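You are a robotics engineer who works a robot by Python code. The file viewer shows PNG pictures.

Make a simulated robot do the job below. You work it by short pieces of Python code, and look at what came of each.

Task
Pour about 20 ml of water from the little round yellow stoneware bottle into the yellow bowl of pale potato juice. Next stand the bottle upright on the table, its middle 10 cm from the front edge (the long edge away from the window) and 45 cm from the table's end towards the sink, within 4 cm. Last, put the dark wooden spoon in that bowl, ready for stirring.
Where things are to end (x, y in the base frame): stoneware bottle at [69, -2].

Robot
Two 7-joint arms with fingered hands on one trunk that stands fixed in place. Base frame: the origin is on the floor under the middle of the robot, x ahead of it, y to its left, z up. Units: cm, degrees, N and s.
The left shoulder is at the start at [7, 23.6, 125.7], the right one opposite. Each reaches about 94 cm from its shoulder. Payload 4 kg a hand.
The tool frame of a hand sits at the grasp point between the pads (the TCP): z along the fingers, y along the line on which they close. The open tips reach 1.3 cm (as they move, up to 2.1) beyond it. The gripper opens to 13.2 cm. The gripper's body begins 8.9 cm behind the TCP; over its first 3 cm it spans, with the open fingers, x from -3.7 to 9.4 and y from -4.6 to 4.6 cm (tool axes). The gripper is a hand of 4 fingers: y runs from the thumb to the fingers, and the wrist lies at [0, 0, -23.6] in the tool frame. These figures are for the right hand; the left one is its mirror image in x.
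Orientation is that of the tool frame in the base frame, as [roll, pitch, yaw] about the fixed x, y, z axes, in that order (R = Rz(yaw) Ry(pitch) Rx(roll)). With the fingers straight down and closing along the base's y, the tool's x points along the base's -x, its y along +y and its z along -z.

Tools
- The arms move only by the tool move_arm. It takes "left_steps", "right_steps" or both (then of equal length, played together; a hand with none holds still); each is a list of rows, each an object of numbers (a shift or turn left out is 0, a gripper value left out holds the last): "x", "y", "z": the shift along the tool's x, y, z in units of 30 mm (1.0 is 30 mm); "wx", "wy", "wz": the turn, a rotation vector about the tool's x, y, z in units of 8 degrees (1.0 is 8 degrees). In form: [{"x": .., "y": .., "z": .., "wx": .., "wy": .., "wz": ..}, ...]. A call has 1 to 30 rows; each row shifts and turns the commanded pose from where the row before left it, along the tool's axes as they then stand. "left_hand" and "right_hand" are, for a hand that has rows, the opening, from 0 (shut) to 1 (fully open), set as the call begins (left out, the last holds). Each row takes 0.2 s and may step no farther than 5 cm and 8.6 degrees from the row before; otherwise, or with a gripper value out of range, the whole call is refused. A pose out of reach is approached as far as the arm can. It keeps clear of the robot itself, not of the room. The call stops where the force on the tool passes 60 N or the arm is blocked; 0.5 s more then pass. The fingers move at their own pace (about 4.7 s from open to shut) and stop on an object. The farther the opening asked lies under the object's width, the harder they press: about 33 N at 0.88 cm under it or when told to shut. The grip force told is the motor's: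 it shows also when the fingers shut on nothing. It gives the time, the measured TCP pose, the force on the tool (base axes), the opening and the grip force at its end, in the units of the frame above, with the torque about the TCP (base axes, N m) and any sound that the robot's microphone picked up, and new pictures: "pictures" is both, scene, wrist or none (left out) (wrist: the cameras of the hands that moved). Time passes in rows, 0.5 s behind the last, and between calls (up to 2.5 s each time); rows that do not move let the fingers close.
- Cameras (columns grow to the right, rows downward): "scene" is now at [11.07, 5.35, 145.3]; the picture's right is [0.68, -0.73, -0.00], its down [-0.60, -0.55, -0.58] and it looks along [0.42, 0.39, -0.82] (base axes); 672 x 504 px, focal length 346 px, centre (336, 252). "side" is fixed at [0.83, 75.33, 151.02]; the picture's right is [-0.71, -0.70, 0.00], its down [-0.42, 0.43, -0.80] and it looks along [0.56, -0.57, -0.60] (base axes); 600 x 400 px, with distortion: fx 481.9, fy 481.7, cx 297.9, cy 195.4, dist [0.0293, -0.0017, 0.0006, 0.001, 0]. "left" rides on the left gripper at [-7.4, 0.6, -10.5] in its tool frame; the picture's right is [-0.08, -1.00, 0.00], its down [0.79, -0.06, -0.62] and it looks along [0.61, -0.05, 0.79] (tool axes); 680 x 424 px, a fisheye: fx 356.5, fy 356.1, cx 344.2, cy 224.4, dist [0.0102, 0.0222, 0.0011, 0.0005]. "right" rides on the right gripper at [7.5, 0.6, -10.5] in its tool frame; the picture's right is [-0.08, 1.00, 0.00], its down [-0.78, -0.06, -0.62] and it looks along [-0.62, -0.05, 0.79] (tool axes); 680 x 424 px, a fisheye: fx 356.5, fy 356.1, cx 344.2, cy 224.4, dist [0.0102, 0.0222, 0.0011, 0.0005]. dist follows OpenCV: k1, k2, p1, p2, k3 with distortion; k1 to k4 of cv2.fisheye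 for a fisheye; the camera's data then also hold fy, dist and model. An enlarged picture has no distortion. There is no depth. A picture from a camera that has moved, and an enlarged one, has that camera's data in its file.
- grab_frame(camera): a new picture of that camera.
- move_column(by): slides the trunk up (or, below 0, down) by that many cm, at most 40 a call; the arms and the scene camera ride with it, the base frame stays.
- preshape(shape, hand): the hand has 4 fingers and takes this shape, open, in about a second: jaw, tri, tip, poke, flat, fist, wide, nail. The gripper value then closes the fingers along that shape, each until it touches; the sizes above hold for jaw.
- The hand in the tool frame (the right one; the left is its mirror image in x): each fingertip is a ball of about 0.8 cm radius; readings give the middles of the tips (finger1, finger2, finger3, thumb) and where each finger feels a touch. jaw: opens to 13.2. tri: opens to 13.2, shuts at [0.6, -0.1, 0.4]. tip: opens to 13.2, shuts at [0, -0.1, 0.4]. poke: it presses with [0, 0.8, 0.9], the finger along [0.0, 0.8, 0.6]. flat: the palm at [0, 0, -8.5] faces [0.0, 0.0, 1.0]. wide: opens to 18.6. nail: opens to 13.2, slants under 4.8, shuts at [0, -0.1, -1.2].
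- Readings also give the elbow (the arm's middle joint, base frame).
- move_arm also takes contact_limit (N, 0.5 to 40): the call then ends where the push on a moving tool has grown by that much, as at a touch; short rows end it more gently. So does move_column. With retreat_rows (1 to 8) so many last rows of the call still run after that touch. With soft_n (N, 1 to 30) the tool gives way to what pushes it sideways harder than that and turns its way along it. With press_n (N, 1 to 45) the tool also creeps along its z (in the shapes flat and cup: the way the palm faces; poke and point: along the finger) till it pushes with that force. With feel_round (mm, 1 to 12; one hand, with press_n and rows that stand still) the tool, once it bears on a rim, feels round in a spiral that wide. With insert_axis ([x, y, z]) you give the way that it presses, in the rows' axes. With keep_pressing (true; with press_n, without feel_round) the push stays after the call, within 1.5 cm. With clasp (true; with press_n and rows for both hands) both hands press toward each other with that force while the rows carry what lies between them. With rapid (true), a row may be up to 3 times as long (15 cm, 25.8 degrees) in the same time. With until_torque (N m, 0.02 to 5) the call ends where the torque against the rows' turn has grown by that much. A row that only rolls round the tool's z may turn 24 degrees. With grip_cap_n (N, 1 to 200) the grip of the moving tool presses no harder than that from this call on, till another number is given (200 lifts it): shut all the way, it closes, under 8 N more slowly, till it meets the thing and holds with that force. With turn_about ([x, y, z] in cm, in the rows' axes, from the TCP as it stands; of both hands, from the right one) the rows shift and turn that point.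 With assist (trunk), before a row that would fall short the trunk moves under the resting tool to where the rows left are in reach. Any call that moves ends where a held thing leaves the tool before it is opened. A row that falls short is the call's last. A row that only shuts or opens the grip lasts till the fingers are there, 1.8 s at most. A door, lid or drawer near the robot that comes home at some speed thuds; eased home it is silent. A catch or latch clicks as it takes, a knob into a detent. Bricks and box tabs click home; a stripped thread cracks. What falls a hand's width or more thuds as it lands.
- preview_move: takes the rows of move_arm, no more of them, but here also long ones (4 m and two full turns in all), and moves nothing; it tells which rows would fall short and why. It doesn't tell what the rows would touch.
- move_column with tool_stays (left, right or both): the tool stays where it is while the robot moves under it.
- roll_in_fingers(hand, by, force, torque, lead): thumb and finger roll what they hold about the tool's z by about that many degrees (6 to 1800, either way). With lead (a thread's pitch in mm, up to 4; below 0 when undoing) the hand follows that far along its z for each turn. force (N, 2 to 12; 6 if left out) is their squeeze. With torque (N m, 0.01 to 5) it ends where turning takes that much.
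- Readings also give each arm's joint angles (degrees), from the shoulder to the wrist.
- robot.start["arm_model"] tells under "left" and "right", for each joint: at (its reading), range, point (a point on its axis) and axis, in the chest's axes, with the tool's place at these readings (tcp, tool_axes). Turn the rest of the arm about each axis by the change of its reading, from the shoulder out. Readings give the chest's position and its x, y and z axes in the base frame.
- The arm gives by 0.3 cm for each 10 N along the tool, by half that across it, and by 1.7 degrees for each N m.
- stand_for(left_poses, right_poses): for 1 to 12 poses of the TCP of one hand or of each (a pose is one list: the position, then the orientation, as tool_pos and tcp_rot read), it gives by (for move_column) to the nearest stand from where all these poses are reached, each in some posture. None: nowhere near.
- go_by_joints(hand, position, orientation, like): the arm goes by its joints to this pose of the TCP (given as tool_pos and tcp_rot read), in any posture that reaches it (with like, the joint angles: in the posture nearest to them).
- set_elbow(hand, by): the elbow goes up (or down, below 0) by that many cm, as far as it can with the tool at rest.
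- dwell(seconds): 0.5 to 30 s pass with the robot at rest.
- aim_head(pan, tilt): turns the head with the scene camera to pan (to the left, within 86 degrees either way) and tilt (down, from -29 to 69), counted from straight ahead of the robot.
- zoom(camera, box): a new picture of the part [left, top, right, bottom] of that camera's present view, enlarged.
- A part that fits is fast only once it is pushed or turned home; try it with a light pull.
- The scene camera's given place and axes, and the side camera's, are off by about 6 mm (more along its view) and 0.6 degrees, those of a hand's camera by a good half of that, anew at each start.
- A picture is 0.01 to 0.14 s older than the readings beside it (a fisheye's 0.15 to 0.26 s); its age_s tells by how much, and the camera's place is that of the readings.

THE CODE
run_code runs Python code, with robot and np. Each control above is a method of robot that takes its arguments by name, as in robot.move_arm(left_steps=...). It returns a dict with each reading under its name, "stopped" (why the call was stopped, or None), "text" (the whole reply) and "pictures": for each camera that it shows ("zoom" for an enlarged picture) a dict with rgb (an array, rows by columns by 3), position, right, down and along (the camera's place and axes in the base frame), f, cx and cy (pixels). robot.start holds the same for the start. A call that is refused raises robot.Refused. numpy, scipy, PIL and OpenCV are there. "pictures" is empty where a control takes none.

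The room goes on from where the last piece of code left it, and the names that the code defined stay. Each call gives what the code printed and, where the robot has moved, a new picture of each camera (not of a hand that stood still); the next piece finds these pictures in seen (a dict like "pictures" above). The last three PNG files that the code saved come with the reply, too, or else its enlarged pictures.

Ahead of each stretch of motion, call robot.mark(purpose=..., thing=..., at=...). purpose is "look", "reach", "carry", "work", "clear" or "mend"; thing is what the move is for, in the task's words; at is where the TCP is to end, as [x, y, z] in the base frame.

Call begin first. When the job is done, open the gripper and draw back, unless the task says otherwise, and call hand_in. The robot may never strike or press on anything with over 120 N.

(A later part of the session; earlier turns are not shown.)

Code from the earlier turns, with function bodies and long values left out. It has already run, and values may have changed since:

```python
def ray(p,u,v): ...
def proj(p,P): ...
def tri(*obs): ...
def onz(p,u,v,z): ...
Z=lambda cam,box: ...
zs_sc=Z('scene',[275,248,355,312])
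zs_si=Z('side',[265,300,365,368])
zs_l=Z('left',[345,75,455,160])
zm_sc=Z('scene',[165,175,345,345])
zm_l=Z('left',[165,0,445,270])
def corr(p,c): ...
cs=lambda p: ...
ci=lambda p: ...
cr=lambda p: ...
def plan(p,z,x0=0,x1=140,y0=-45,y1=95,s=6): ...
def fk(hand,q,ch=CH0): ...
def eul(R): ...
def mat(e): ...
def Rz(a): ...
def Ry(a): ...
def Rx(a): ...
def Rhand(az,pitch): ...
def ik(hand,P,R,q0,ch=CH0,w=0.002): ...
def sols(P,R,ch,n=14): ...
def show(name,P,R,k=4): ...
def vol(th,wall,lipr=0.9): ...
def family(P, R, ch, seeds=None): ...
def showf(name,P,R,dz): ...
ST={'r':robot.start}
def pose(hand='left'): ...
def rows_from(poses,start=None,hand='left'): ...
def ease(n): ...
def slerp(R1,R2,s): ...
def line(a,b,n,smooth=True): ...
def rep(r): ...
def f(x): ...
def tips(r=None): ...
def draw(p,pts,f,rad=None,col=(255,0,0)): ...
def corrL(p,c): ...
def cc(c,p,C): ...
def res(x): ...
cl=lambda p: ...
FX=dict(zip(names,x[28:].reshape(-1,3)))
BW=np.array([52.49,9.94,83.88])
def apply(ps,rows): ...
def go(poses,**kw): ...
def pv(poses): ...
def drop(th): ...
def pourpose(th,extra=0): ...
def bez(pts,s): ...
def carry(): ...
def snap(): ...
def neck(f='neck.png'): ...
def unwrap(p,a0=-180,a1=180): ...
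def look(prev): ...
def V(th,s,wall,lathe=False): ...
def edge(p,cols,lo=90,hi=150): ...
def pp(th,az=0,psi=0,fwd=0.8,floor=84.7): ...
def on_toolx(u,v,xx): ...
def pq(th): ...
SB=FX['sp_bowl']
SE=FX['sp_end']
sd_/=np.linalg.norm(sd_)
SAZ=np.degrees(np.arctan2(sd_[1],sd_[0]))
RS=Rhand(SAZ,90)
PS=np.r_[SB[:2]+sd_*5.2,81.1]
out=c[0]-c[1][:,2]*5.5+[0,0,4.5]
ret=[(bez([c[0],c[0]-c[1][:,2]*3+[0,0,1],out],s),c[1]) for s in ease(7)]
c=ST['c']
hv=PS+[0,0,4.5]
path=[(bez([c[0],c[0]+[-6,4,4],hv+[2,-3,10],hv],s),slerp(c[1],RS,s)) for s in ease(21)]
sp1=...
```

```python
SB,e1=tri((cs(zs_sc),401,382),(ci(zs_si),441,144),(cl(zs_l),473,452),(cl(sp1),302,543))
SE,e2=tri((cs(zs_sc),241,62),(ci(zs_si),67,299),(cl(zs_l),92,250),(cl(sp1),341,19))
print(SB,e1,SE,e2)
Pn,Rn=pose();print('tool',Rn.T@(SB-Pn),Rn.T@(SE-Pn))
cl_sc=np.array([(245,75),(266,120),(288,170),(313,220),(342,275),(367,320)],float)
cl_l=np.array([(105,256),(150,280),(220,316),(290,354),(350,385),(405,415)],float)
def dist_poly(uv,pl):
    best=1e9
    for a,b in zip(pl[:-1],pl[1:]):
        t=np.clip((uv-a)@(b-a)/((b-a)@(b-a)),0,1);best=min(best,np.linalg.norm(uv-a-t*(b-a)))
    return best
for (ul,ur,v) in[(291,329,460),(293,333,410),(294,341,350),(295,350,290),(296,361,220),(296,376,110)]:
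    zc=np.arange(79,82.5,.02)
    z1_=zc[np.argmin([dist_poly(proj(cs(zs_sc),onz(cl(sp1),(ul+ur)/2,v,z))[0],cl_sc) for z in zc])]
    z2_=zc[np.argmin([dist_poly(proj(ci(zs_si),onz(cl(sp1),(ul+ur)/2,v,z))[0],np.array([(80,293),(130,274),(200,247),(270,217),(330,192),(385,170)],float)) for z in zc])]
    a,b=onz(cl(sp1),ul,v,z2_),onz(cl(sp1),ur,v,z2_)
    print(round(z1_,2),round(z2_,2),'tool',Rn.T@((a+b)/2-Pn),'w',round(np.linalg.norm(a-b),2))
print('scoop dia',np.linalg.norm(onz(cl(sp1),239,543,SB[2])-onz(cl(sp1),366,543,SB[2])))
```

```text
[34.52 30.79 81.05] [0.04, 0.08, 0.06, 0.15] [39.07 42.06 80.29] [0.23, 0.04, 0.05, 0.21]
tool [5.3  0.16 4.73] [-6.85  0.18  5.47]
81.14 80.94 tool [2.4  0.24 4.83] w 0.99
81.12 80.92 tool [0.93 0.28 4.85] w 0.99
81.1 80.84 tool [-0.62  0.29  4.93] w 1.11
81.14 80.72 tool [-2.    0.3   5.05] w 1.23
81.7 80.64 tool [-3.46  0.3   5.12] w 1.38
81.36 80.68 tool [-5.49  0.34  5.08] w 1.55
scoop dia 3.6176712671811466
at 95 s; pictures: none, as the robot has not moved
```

```python
c=ST['c']
ds=[.3,.8,1.3,1.8,2.3,2.8,3.3,3.75,4.1,4.35,4.5,4.6]
r=go([(c[0]+c[1]@np.array([0,.33*min(1,d/3),d]),c[1]) for d in ds],left_hand=0.2,contact_limit=2)
```

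```text
time: 97.3
left_tool_pos: [36.33, 35.74, 81.45]
left_tcp_rot: [180.0, -0.1, -112.1]
left_ft_force: [0.1, 0.4, 0.6]
left_wrist_torque: [-0.02, -0.04, -0.02]
left_grip_width: 2.62
left_finger_force: 0.1
left_shape: jaw
left_fingertips: [[-2.31, 2.13, 0.44], [-0.01, 2.15, 0.51], [2.25, 2.08, 0.47], [0.04, -2.19, 0.46]]
left_touch: [[-2.43, 1.99, 1.52], -, -, -]
left_joint angles: [97.3, 71.8, -125.1, 124.1, -64.8, -13.5, -63.6]
left_elbow: [20.42, 55.95, 125.11]
left joints allow a turn about the tool's z of: [110.0, -230.0]
trunk travel left (down, up): [-73.3, 20.7]
chest position: [0.47, 0.2, 125.29]
stopped in row 12 (left hand): the force on the tool changed by as much as was asked; the commanded pose now lies on the row's line, as far along as the tool got
cmd [36.33 35.74 81.45] [ 180.    -0.1 -112.1] stopped stopped in row 12 (left hand): the force on the tool changed by as much as was asked; the commanded pose now lies on the row's line, as far along as the tool got
at 97 s; pictures: scene, left, side
```

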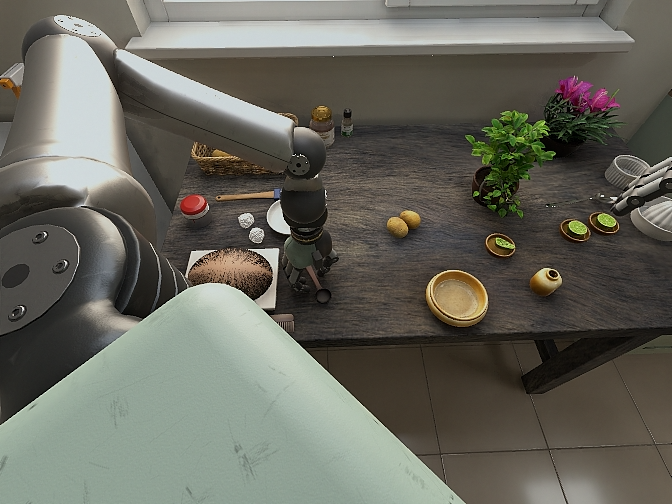

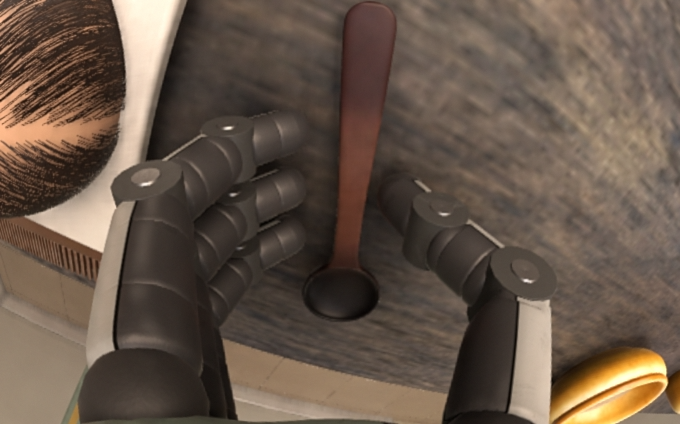

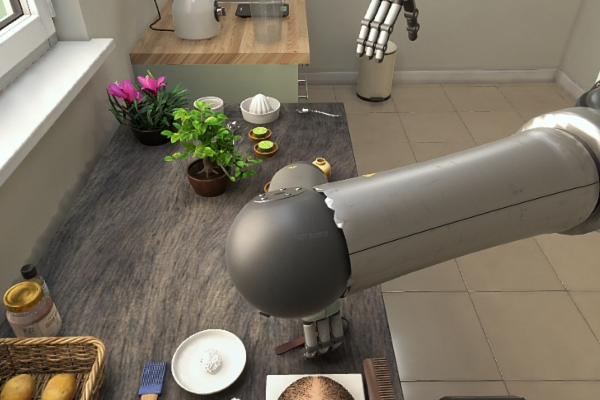

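```python
L=cl(seen['left']);Pn,Rn=pose()
for a,b in(((302,543),(341,294)),((341,19),(371,2))):
    X,e=tri((cl(sp1),*a),(L,*b));print(X,Rn.T@(X-Pn),e)
c=ST['c']=(ST['c'][0],RS);c2=(c[0]+[0,0,.03],RS)
r=go([c2]*7,left_hand=0.0,grip_cap_n=8)
```

```text
[34.6  31.3  81.46] [ 4.77 -0.07 -0.  ] [0.01, 0.01]
[38.85 42.36 83.67] [-7.08  0.15 -2.23] [0.04, 0.04]
time: 100.0
left_tool_pos: [36.43, 35.8, 81.43]
left_tcp_rot: [180.0, -0.1, -112.1]
left_ft_force: [0.7, 0.2, 0.7]
left_mean force: [-0.23, -0.3, 0.52]
left_wrist_torque: [0.08, 0.0, 0.01]
left_grip_width: 0.76
left_finger_force: 7.8
left_shape: jaw
left_fingertips: [[-2.34, 1.04, 0.67], [0.0, 1.11, 0.59], [2.35, 1.22, 0.52], [0.02, -1.41, 0.29]]
left_touch: [[-2.3, 0.54, 0.77], [0.01, 0.48, 0.58], [2.42, 0.55, 0.44], [-0.07, -0.75, 0.45]]
left_joint angles: [97.4, 71.8, -125.1, 124.1, -64.9, -13.5, -63.6]
left_elbow: [20.43, 55.61, 125.38]
left joints allow a turn about the tool's z of: [110.0, -230.0]
trunk travel left (down, up): [-73.3, 20.7]
chest position: [0.46, 0.2, 125.29]
cmd [36.33 35.74 81.48] [-180.      0.   -112.29] stopped None
at 100 s; pictures: scene, left, side
```

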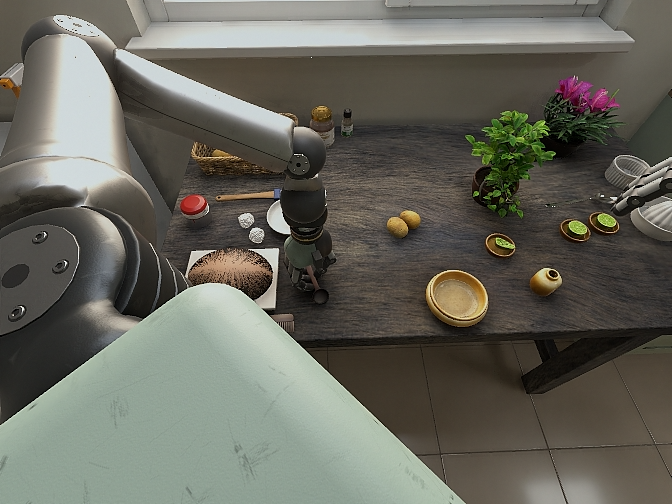

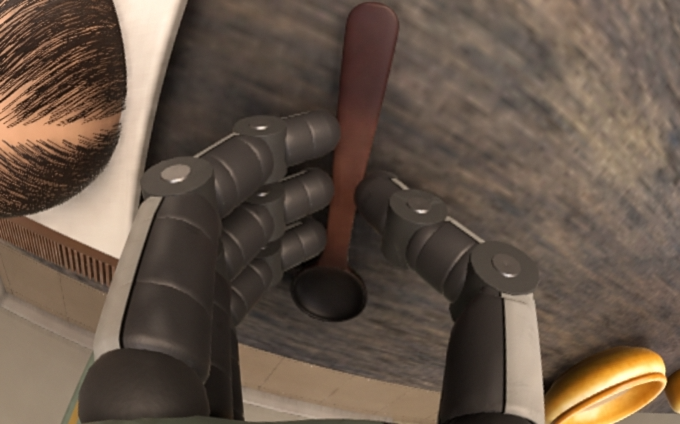

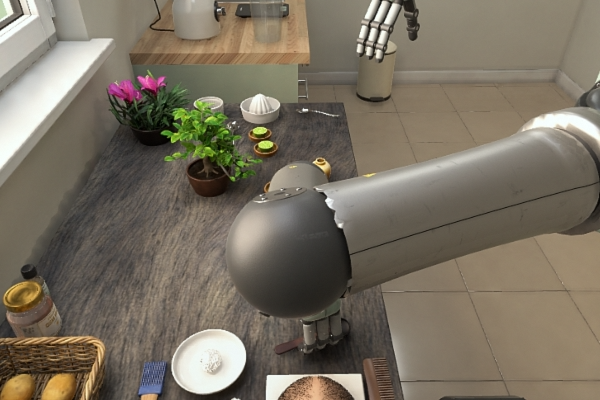

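```python
Pn,Rn=pose();L=cl(seen['left'])
SBt=Rn.T@(onz(L,330,294,81.1)-Pn);SEt=Rn.T@(onz(L,374,3,80.4)-Pn);print(SBt,SEt)
HAZ=55;RF=Rhand(HAZ+3,64)
SCF=np.r_[BW[:2]-Rz(HAZ)[:2,0]*1.9,82.35];PF=SCF-RF@SBt;print(PF,PF+RF@SEt)
c=ST['c'];hv=PF+[0,0,3.6]
path=[(bez([c[0],c[0]+[0,0,10],hv+[-2,4,4],hv],s),slerp(c[1],RF,np.clip((s-.2)/.8,0,1))) for s in ease(22)]
if pv(path+[(PF,RF)]):
    robot.mark(purpose='carry',thing='dark wooden spoon',at=PF.tolist())
    r=go(path)
    Pn,Rn=pose();pts=np.array([Pn+Rn@SBt,Pn+Rn@SEt])
    k1=cs(Z('scene',[405,245,520,331]));draw(k1,pts,'k1.png');k2=cr(Z('right',[430,0,560,100]));draw(k2,pts,'k2.png');k3=ci(Z('side',[280,170,390,243]));draw(k3,pts,'k3.png')
```

```text
[5.54 0.44 0.34] [-6.91 -0.16  1.02]
[54.34 12.25 85.08] [58.  17.8 87.2]
every row is in reach
left fingertips at the last pose, as now bent (base frame): [[54.8, 14.8, 85.6], [53.6, 13.1, 84.5], [52.4, 11.3, 83.6], [55.7, 11.6, 84.8]]
time: 101.1
left_tool_pos: [37.02, 35.16, 84.49]
left_tcp_rot: [-179.9, -0.1, -112.1]
left_ft_force: [-0.3, 0.3, 0.4]
left_wrist_torque: [0.0, -0.01, 0.03]
left_grip_width: 0.0
left_finger_force: 0.0
left_shape: jaw
left_fingertips: [[-2.36, 0.55, 0.49], [-0.01, 0.78, 0.65], [2.32, 0.81, 0.48], [-0.02, -0.89, 0.29]]
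left_joint angles: [100.5, 72.0, -122.5, 126.3, -69.5, -10.5, -60.7]
left_elbow: [20.52, 55.59, 126.0]
left joints allow a turn about the tool's z of: [110.0, -230.0]
trunk travel left (down, up): [-73.3, 20.7]
chest position: [0.47, 0.18, 125.29]
stopped in row 5 (left hand): the held thing left the tool; the commanded pose is now the measured one
cmd [37.02 35.16 84.49] [-179.9   -0.1 -112.1] stopped stopped in row 5 (left hand): the held thing left the tool; the commanded pose is now the measured one
at 101 s; pictures: scene, left, side, k1.png, k2.png, k3.png
```

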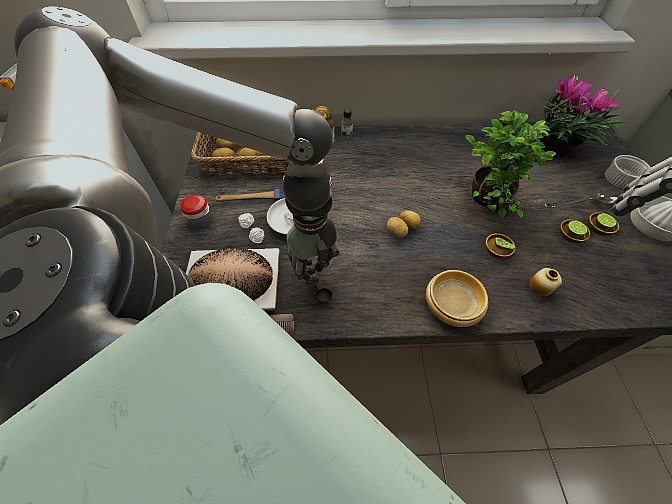

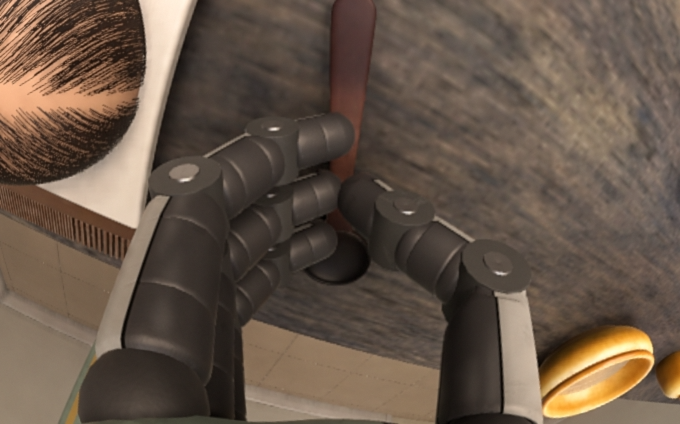

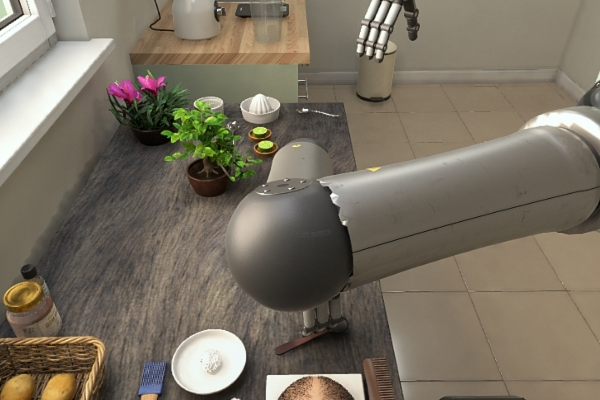

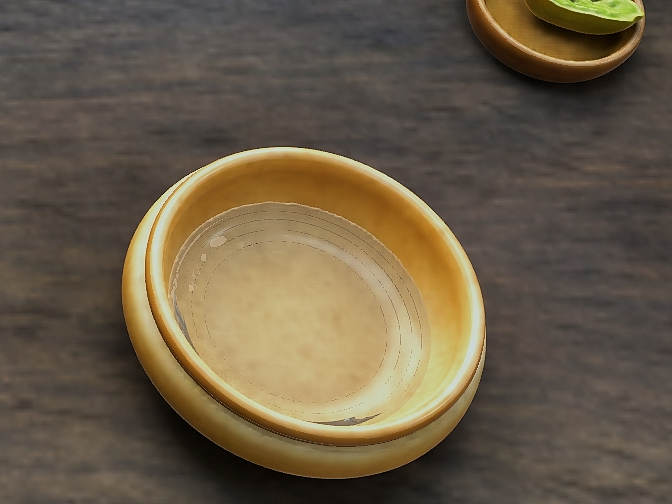

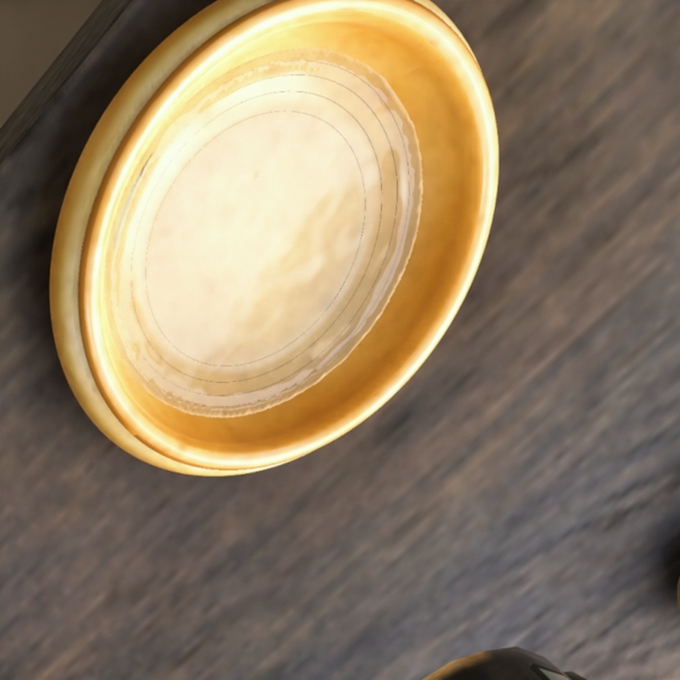

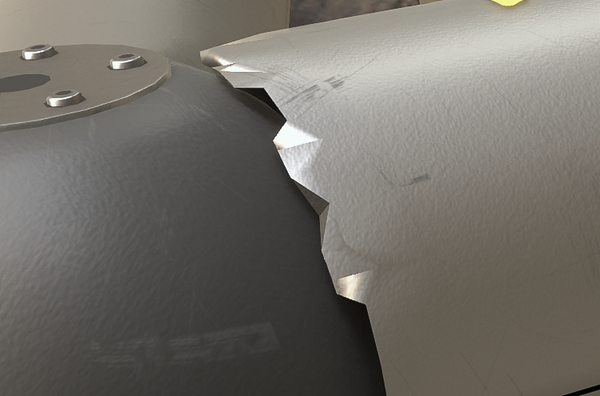

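```python
print('dome',tri((cs(zm_sc),268,272),(cl(zm_l),400,500)),tri((cs(zm_sc),350,280),(cl(zm_l),448,458)))
sp3=Z('left',[230,0,480,300])
robot.mark(purpose='mend',thing='dark wooden spoon',at=[36.6,35.4,80.0])
r=rep(robot.preshape(shape='nail',hand='left'))
print(tips())
k=Z('scene',[230,200,370,315])
```

```text
dome (array([24.95, 47.43, 85.87]), [0.08, 0.08]) (array([28.69, 43.61, 84.71]), [0.07, 0.07])
time: 102.0
left_tool_pos: [37.01, 35.18, 84.46]
left_tcp_rot: [-179.9, -0.1, -112.3]
left_ft_force: [-0.5, 0.5, 0.7]
left_wrist_torque: [-0.01, -0.02, 0.02]
left_grip_width: 13.22
left_finger_force: 0.0
left_shape: nail
left_fingertips: [[-2.32, 9.98, -0.95], [0.05, 6.91, 0.75], [2.31, 9.52, -0.5], [0.06, -6.78, 0.67]]
left_joint angles: [100.5, 71.9, -122.5, 126.2, -69.5, -10.5, -60.7]
left_elbow: [20.52, 55.59, 126.0]
trunk travel left (down, up): [-73.3, 20.7]
chest position: [0.46, 0.2, 125.29]
[[28.66 41.12 85.39]
 [30.6  37.75 83.7 ]
 [27.32 36.66 84.95]
 [43.26 32.55 83.8 ]]
at 102 s; pictures: scene, left, side, 173_zoom.png, 175_zoom.png
```

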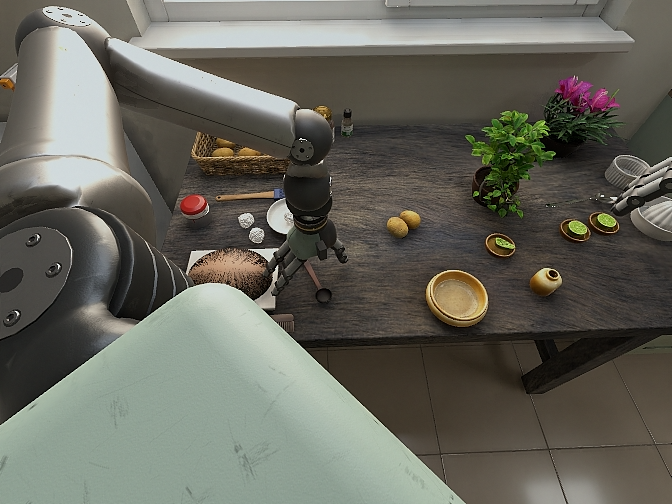

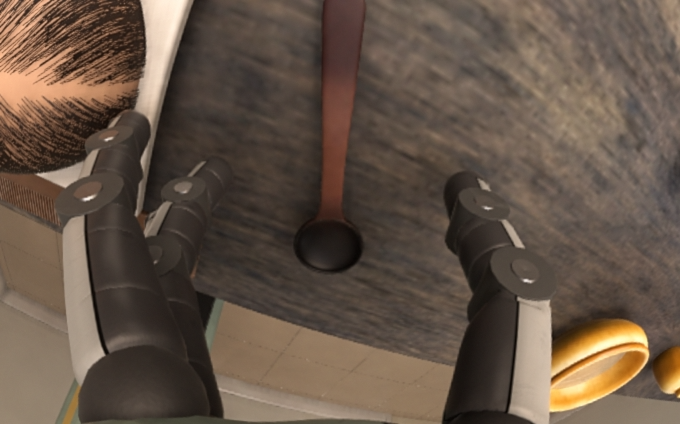

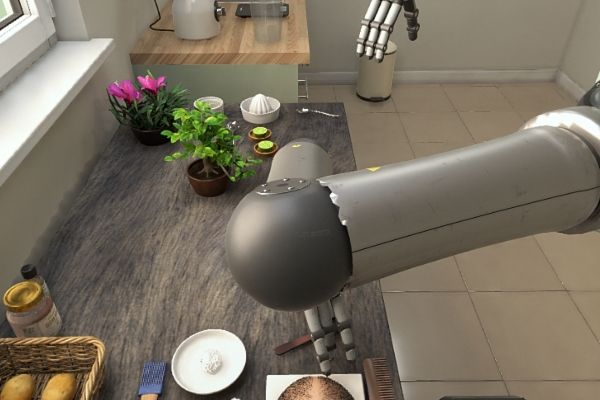

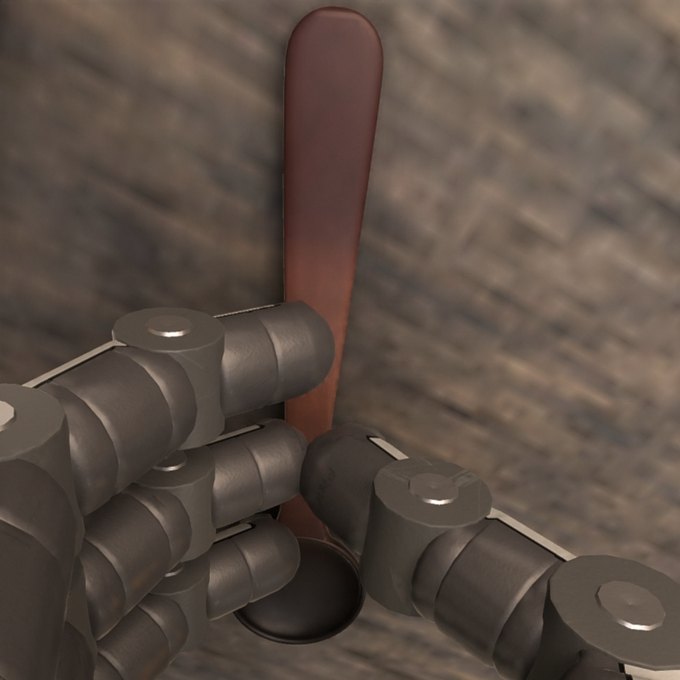

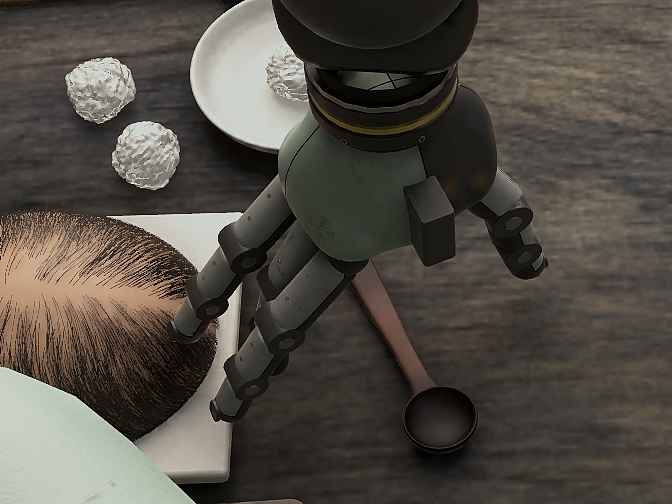

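```python
c=ST['c']
r=go([c]*14,left_hand=0.17)
print(tips())
k=Z('scene',[230,200,370,315])
```

```text
time: 107.4
left_tool_pos: [37.01, 35.18, 84.46]
left_tcp_rot: [-179.9, -0.1, -112.3]
left_ft_force: [-0.6, 0.5, -0.6]
left_mean force: [-0.06, 0.08, 0.0]
left_wrist_torque: [0.04, 0.02, -0.02]
left_grip_width: 2.3
left_finger_force: 0.0
left_shape: nail
left_fingertips: [[-2.32, 10.2, -1.15], [0.04, 1.91, -1.1], [2.3, 10.13, -0.96], [-0.02, -2.11, -1.22]]
left_joint angles: [100.5, 71.9, -122.5, 126.2, -69.5, -10.5, -60.7]
left_elbow: [20.52, 55.59, 126.0]
left joints allow a turn about the tool's z of: [110.0, -230.0]
trunk travel left (down, up): [-73.3, 20.7]
chest position: [0.47, 0.2, 125.29]
cmd [37.02 35.16 84.49] [-179.9   -0.1 -112.1] stopped None
[[28.45 41.2  85.59]
 [35.23 35.87 85.56]
 [26.76 36.9  85.41]
 [38.97 34.4  85.68]]
at 107 s; pictures: scene, left, side, 178_zoom.png
```

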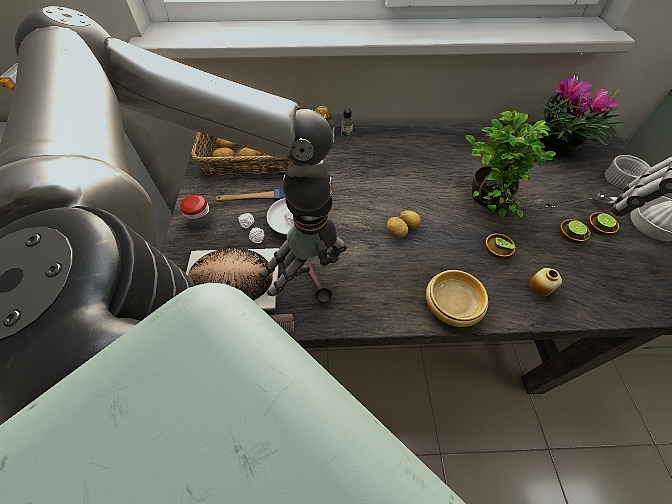

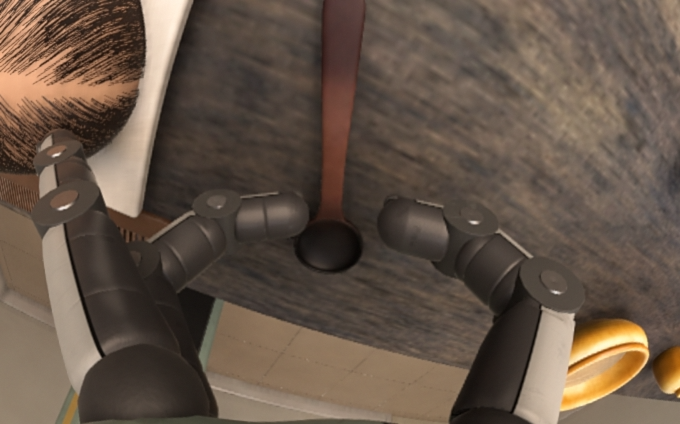

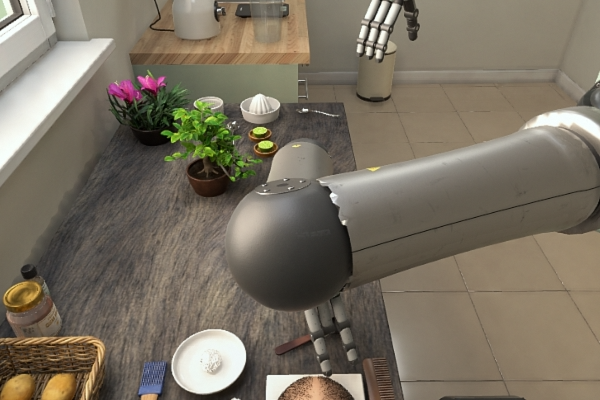

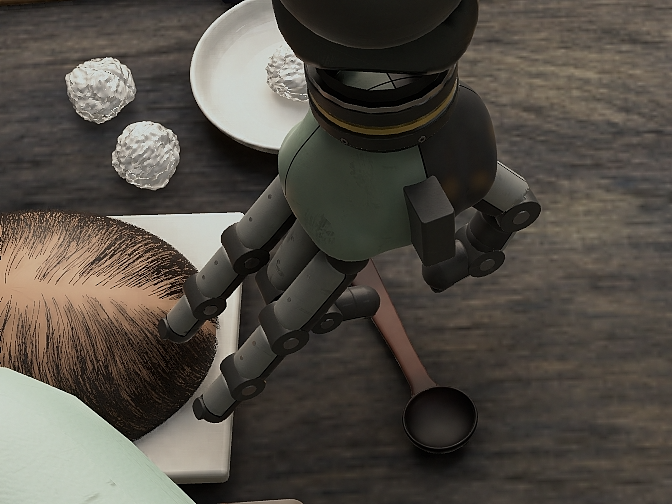

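```python
n1_=Z('left',[255,140,435,280]);sp4=Z('left',[230,0,480,300]);n3_=Z('scene',[285,235,350,284])
```

```text
at 107 s; pictures: 180_zoom.png, 181_zoom.png, 182_zoom.png
```

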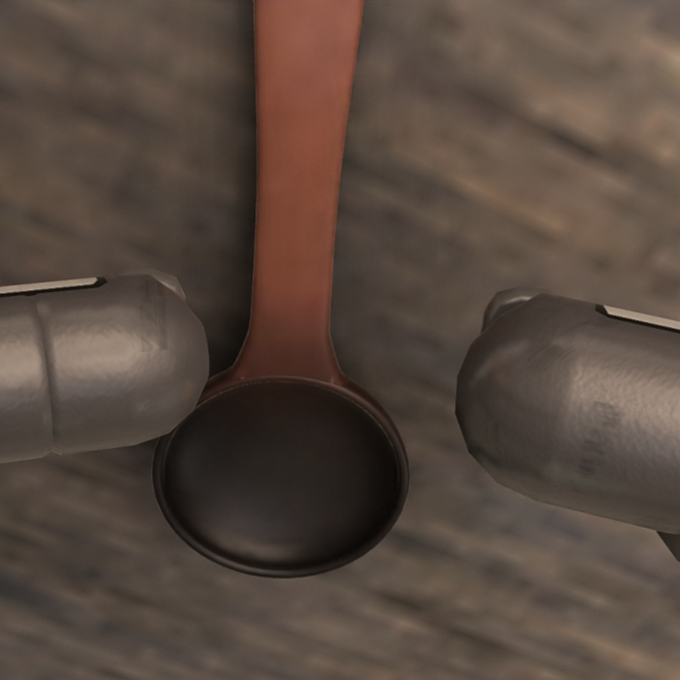

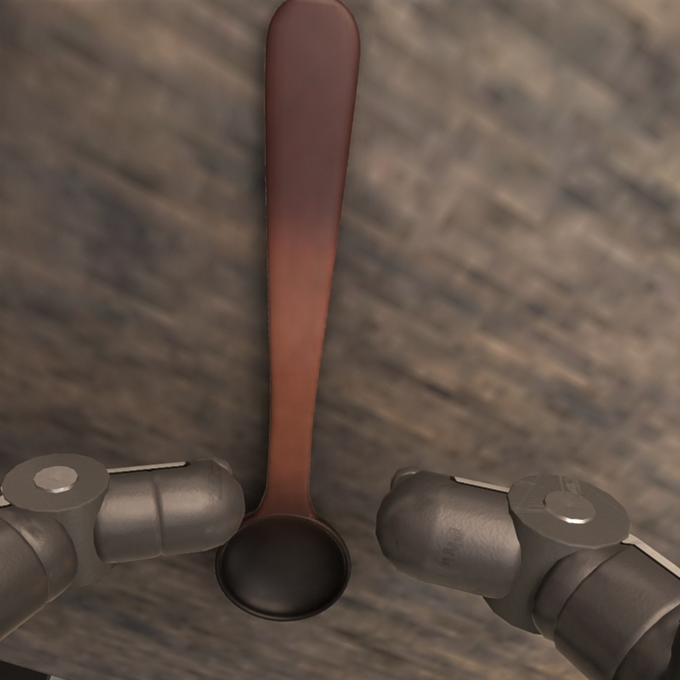

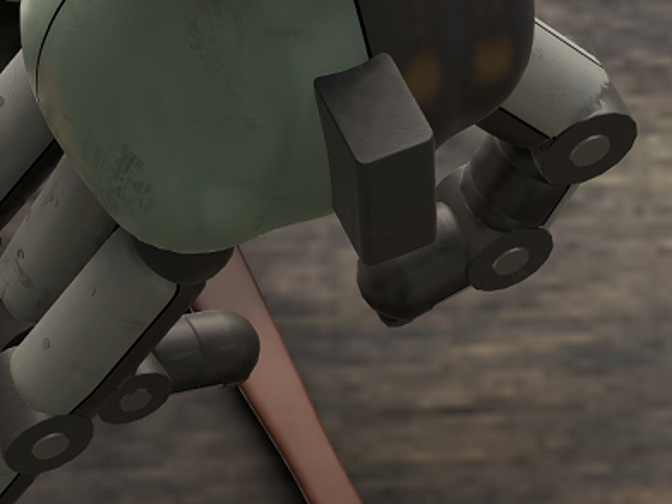

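```python
SB=onz(cl(sp4),284,566,81.1);Hm=onz(cl(sp4),311.5,100,80.5)
sd_=(Hm-SB)[:2];sd_/=np.linalg.norm(sd_);SAZ=np.degrees(np.arctan2(sd_[1],sd_[0]));print(SB,Hm,SAZ)
RS=Rhand(SAZ+180,90);G=np.r_[SB[:2]+sd_*9.2,80.9];PS=G-RS@np.array([0,-.1,-1.16]);print(PS)
c=ST['c'];hv=PS+[0,0,2.0];path=[]
R0=c[1];Rend0=Rz(-180)@RS
for i,s in enumerate(ease(14)):
    P=c[0]+(hv-c[0])*np.array([s**2,s**2,s**4])
    path.append((P,Rz(180*s)@R0))
path+=[(hv-[0,0,.4],RS)]
if pv(path+[(PS,RS),(PS+[0,0,9],RS),(np.array([56.2,15.4,89]),Rhand(58+180,108)),(np.array([56.2,15.4,84]),Rhand(58+180,108))]):
    robot.mark(purpose='mend',thing='dark wooden spoon',at=PS.tolist())
    try: r=go(path)
    except robot.Refused as ex: print(ex)
```

```text
[34.68 30.92 81.1 ] [38.6  40.78 80.5 ] 68.32118074080033
[38.17 39.43 79.74]
every row is in reach
left fingertips at the last pose, as now bent (base frame): [[63.5, 7.8, 84.4], [57.6, 14.1, 85.0], [65.8, 11.6, 85.6], [54.2, 16.2, 85.2]]
row 5 steps farther than a row can; nothing moved
at 107 s; pictures: scene, side
```

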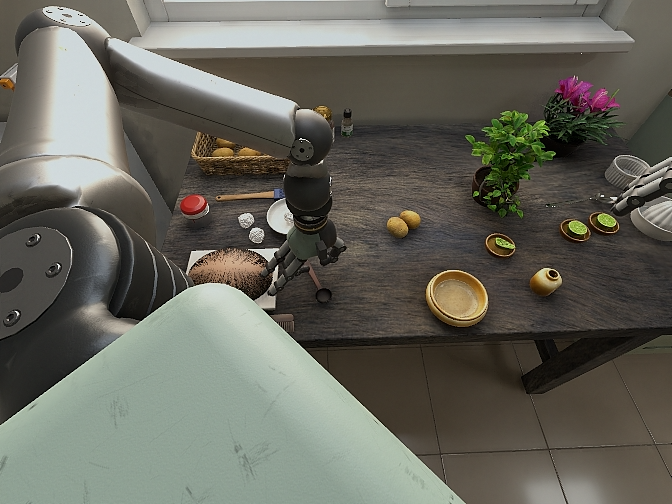

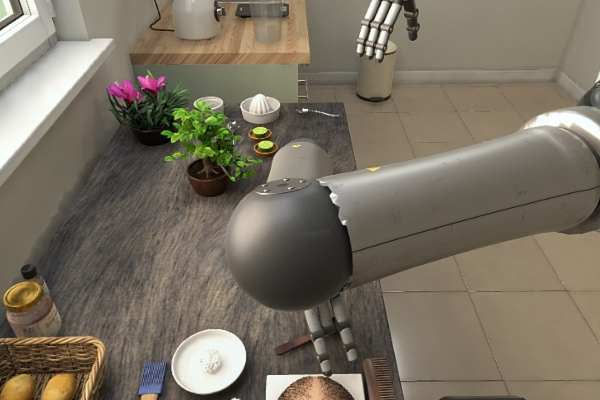

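```python
Pn,Rn=pose();L=cl(robot.grab_frame(camera='left')['pictures']['left'])
J=np.array([on_toolx(472,221,-1.1),on_toolx(553,277,-1.1),on_toolx(216,202,-1),on_toolx(143,257,-1)]);print(J);Jw=PS+J@RS.T;print(Jw,(10.27-(Jw[:,1]-Jw[:,0]))/1.414)
print('dome tip',onz(L,142,95,81.8),onz(L,146,50,81.8))
w=np.array([.25,.55,.85]+[1]*19+[.85,.55,.25]);ss=np.cumsum(w)/w.sum()
path=[(c[0]+(hv-c[0])*np.array([s**2,s**2,s**3]),Rz(180*s)@slerp(R0,Rend0,s)) for s in ss]
if pv(path+[(PS,RS)]):
    robot.mark(purpose='mend',thing='dark wooden spoon',at=PS.tolist())
    r=go(path,left_hand=0.19)
    sp5=Z('left',[200,0,510,310])
```

```text
[[-1.1  -3.84 -1.71]
 [-1.1  -5.81 -4.16]
 [-1.    4.32 -1.46]
 [-1.    5.68 -4.17]]
[[34.2  39.83 81.45]
 [32.37 40.55 83.9 ]
 [41.82 36.91 81.2 ]
 [43.09 36.4  83.91]] [ 3.28  1.48 10.74 11.99]
dome tip [30.2  41.48 81.8 ] [31.34 43.02 81.8 ]
every row is in reach
left fingertips at the last pose, as now bent (base frame): [[46.8, 33.5, 80.9], [40.0, 38.7, 80.8], [48.4, 37.8, 80.7], [36.2, 40.2, 81.0]]
time: 112.9
left_tool_pos: [38.12, 39.52, 81.71]
left_tcp_rot: [-179.8, 0.0, 68.3]
left_ft_force: [-0.1, -0.2, -0.2]
left_wrist_torque: [-0.04, 0.0, 0.0]
left_grip_width: 2.41
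left_finger_force: 0.1
left_shape: nail
left_fingertips: [[-2.32, 10.2, -1.15], [0.03, 1.95, -1.06], [2.3, 10.13, -0.96], [-0.05, -2.26, -1.3]]
left_joint angles: [89.6, 75.7, -114.3, 118.1, -68.0, -11.5, 108.5]
left_elbow: [18.36, 56.4, 124.09]
left joints allow a turn about the tool's z of: [280.0, -60.0]
trunk travel left (down, up): [-73.3, 20.7]
chest position: [0.27, 0.14, 125.4]
cmd [38.17 39.43 81.74] [180.     0.    68.32] stopped None
at 113 s; pictures: scene, left, side, 189_zoom.png
```

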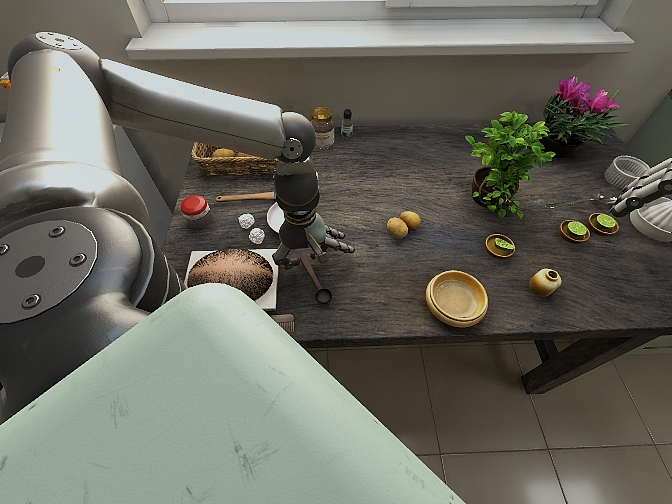

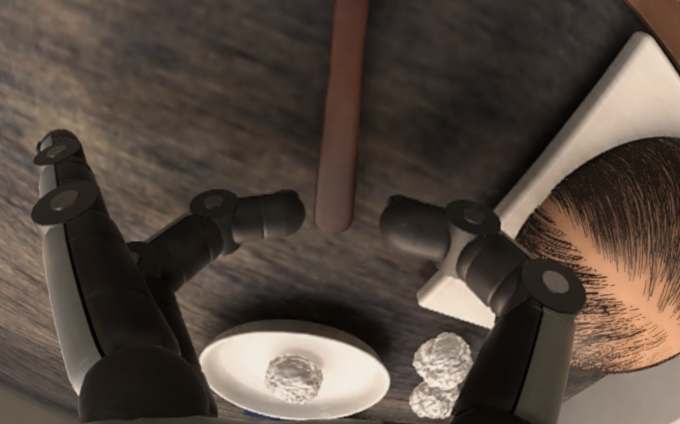

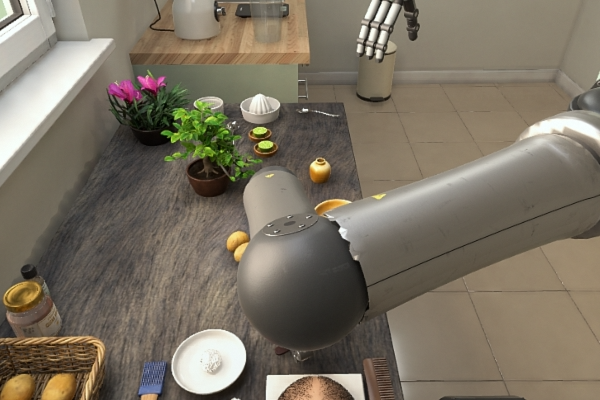

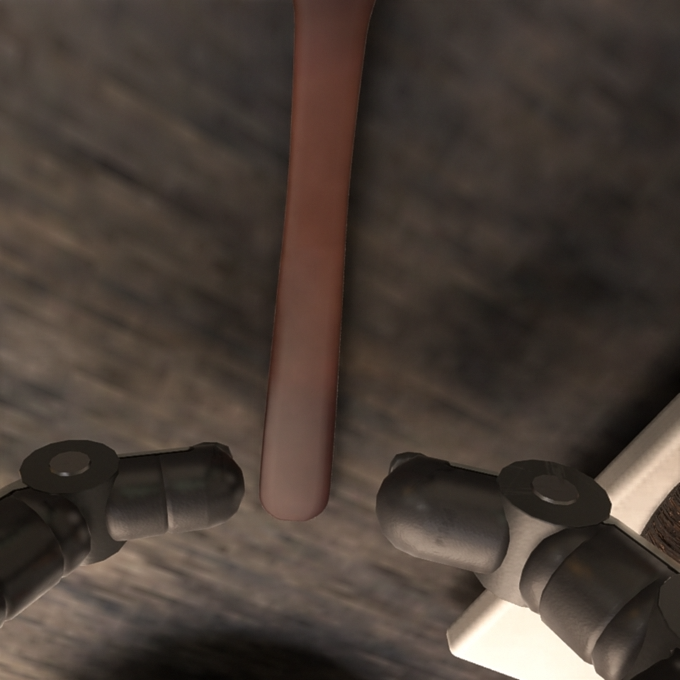

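```python
Pn,Rn=pose()
hp=np.array([Rn.T@(onz(cl(sp5),u,v,z)-Pn) for u,v,z in((328,50,80.95),(318,200,80.75),(303,370,80.55),(295,490,80.35),(293,520,80.3))]);print(hp)
yy=np.interp(0,hp[:,0],hp[:,1]);dy=yy+0.1;print(dy)
c=ST['c'];R2=c[1]@Rx(-1.5)
ds=[.25,.65,1.05,1.4,1.65,1.8,1.9,2.0,2.1,2.2]
r=go([(c[0]+c[1]@np.array([0,dy*min(1,d/1.),d]),slerp(c[1],R2,min(1,d/1.))) for d in ds],contact_limit=2)
```

```text
[[-6.96  0.33  0.76]
 [-4.92  0.29  0.96]
 [-1.73  0.32  1.16]
 [ 1.42  0.28  1.36]
 [ 2.37  0.27  1.41]]
0.40028543593014654
time: 115.5
left_tool_pos: [38.6, 39.36, 79.77]
left_tcp_rot: [178.8, 0.1, 68.2]
left_ft_force: [1.3, -0.1, 0.4]
left_wrist_torque: [0.0, 0.01, 0.0]
left_grip_width: 2.41
left_finger_force: 0.0
left_shape: nail
left_fingertips: [[-2.32, 10.2, -1.15], [0.03, 1.95, -1.06], [2.3, 10.13, -0.96], [-0.05, -2.26, -1.3]]
left_touch: [-, -, -, [-0.1, -2.22, -0.37]]
left_joint angles: [87.2, 75.0, -115.6, 116.3, -63.2, -13.2, 106.5]
left_elbow: [18.44, 56.26, 123.54]
left joints allow a turn about the tool's z of: [280.0, -60.0]
trunk travel left (down, up): [-73.4, 20.6]
chest position: [0.27, 0.14, 125.39]
stopped in row 10 (left hand): the force on the tool changed by as much as was asked; the commanded pose now lies on the row's line, as far along as the tool got
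cmd [38.6  39.36 79.77] [178.8   0.1  68.2] stopped stopped in row 10 (left hand): the force on the tool changed by as much as was asked; the commanded pose now lies on the row's line, as far along as the tool got
at 115 s; pictures: scene, left, side
```

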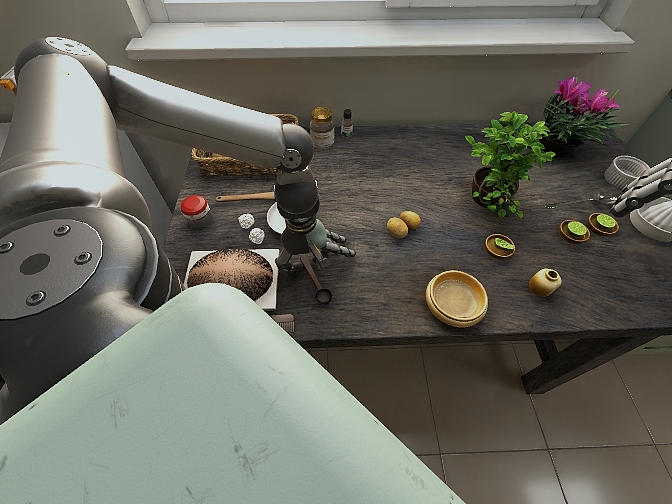

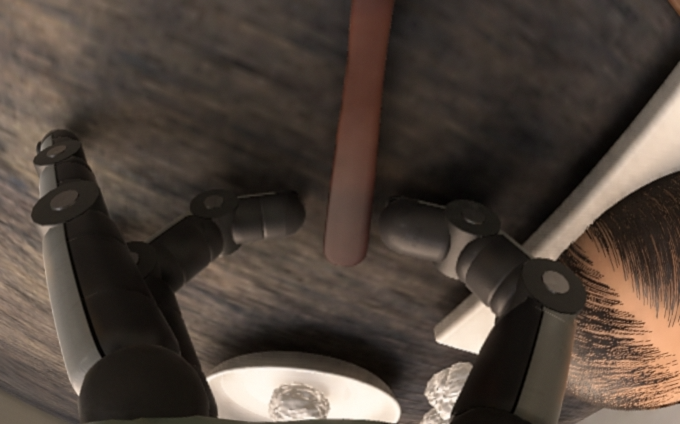

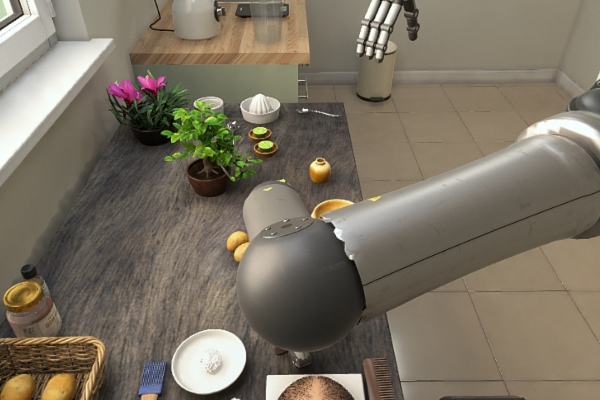

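```python
r=rep(robot.move_arm(left_steps=[{}]*3,press_n=3))
r=rep(robot.move_arm(left_steps=[{}]*8,left_hand=0.0,grip_cap_n=5,press_n=3))
ST['c']=pose()
sp6=Z('left',[260,120,440,300])
```

```text
time: 116.3
left_tool_pos: [38.62, 39.36, 79.77]
left_tcp_rot: [178.8, 0.1, 68.2]
left_ft_force: [-0.2, -0.9, 2.7]
left_mean force: [0.16, -0.19, 2.49]
left_wrist_torque: [0.05, 0.09, 0.02]
left_grip_width: 2.47
left_finger_force: 0.0
left_shape: nail
left_fingertips: [[-2.32, 10.2, -1.15], [0.03, 1.95, -1.06], [2.3, 10.13, -0.96], [-0.05, -2.26, -1.3]]
left_touch: [-, -, -, [-0.03, -2.2, -0.32]]
left_joint angles: [87.2, 75.0, -115.6, 116.2, -63.2, -13.2, 106.4]
left_elbow: [18.78, 56.24, 123.53]
left joints allow a turn about the tool's z of: [280.0, -60.0]
trunk travel left (down, up): [-73.4, 20.6]
chest position: [0.25, 0.12, 125.39]
time: 118.9
left_tool_pos: [38.68, 39.27, 79.88]
left_tcp_rot: [178.0, 0.0, 68.2]
left_ft_force: [2.6, -0.5, 4.8]
left_mean force: [0.76, 0.2, 4.66]
left_wrist_torque: [-0.11, -0.34, 0.01]
left_grip_width: 0.94
left_finger_force: 5.0
left_shape: nail
left_fingertips: [[-2.33, 9.39, -0.37], [0.05, 1.06, -1.1], [2.33, 9.03, -0.27], [0.03, -1.57, -1.3]]
left_touch: [[-2.24, 9.27, 0.35], [-0.01, 0.51, -1.02], [2.31, 8.98, 0.37], [0.37, -0.94, -0.53]]
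left_joint angles: [87.3, 75.7, -115.4, 116.8, -62.8, -13.6, 106.2]
left_elbow: [18.34, 56.28, 123.59]
left joints allow a turn about the tool's z of: [280.0, -60.0]
trunk travel left (down, up): [-73.4, 20.6]
chest position: [0.25, 0.1, 125.39]
at 119 s; pictures: scene, left, side, 195_zoom.png
```

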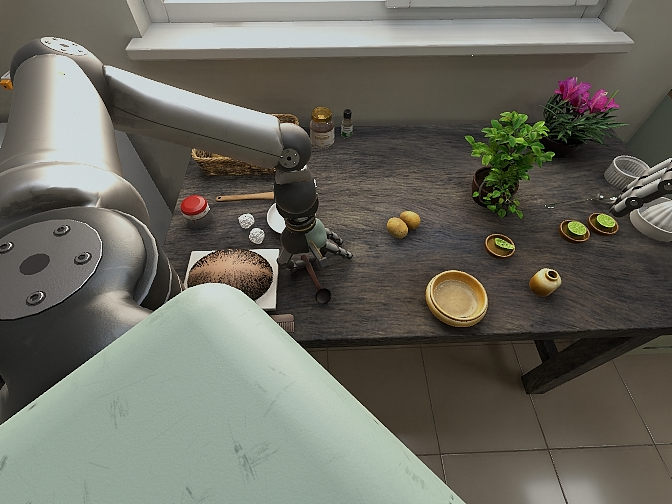

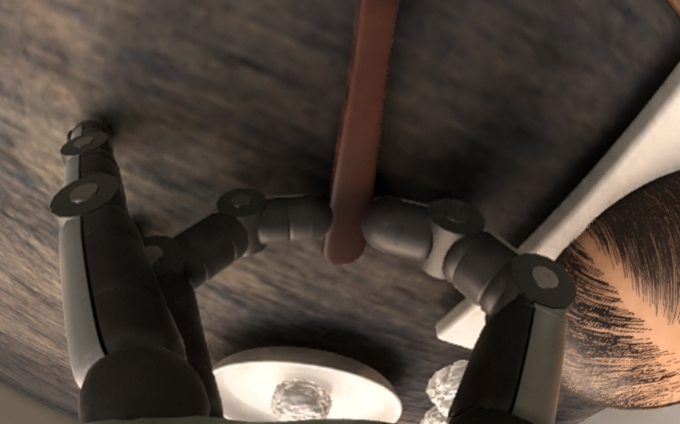

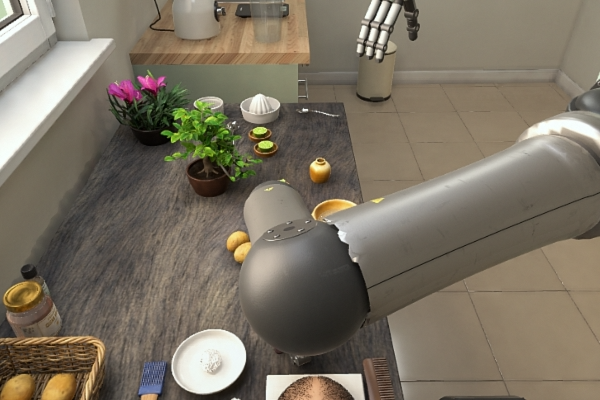

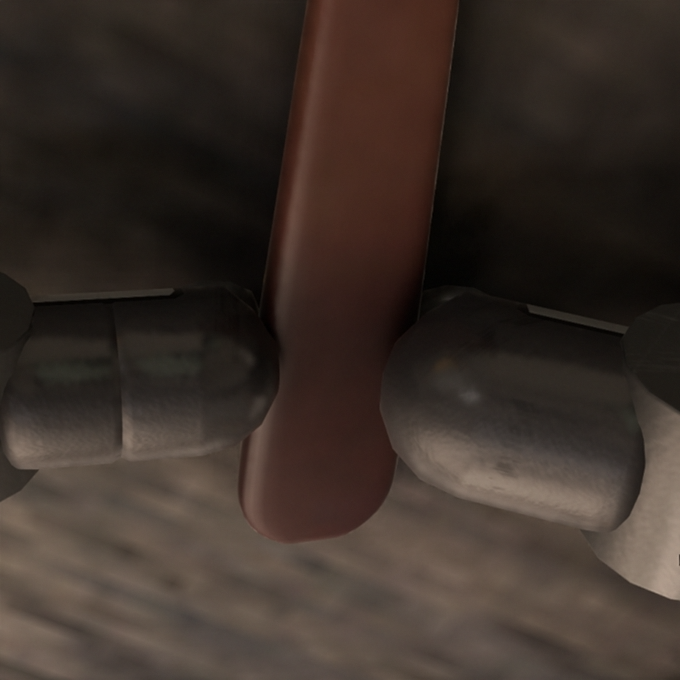

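```python
c=ST['c']=(ST['c'][0],mat([178.8,0,68.2]))
robot.mark(purpose='carry',thing='dark wooden spoon',at=[56.2,15.4,84.0])
r=go([(c[0]+[0,0,d],c[1]) for d in(.2,.6,1.2,1.9,2.5,2.8)])
sp7=Z('left',[200,0,510,310]);k=Z('scene',[265,230,365,315]);k2=Z('side',[255,300,375,380])
```

```text
time: 120.6
left_tool_pos: [38.57, 39.45, 82.54]
left_tcp_rot: [178.4, -0.2, 68.2]
left_ft_force: [0.1, -0.2, -0.4]
left_wrist_torque: [-0.04, -0.03, 0.01]
left_grip_width: 0.8
left_finger_force: 5.2
left_shape: nail
left_fingertips: [[-2.26, 9.08, -0.33], [0.0, 1.03, -1.07], [2.34, 8.27, 0.2], [0.06, -1.64, -1.18]]
left_touch: [-, [0.07, 0.46, -0.89], -, [0.24, -1.0, -0.24]]
left_joint angles: [90.0, 77.2, -113.1, 119.3, -68.1, -11.8, 108.0]
left_elbow: [17.61, 57.13, 124.24]
left joints allow a turn about the tool's z of: [280.0, -60.0]
trunk travel left (down, up): [-73.5, 20.5]
chest position: [0.27, 0.15, 125.39]
cmd [38.68 39.27 82.68] [178.8   0.   68.2] stopped None
at 121 s; pictures: scene, left, side, 198_zoom.png, 199_zoom.png, 200_zoom.png
```

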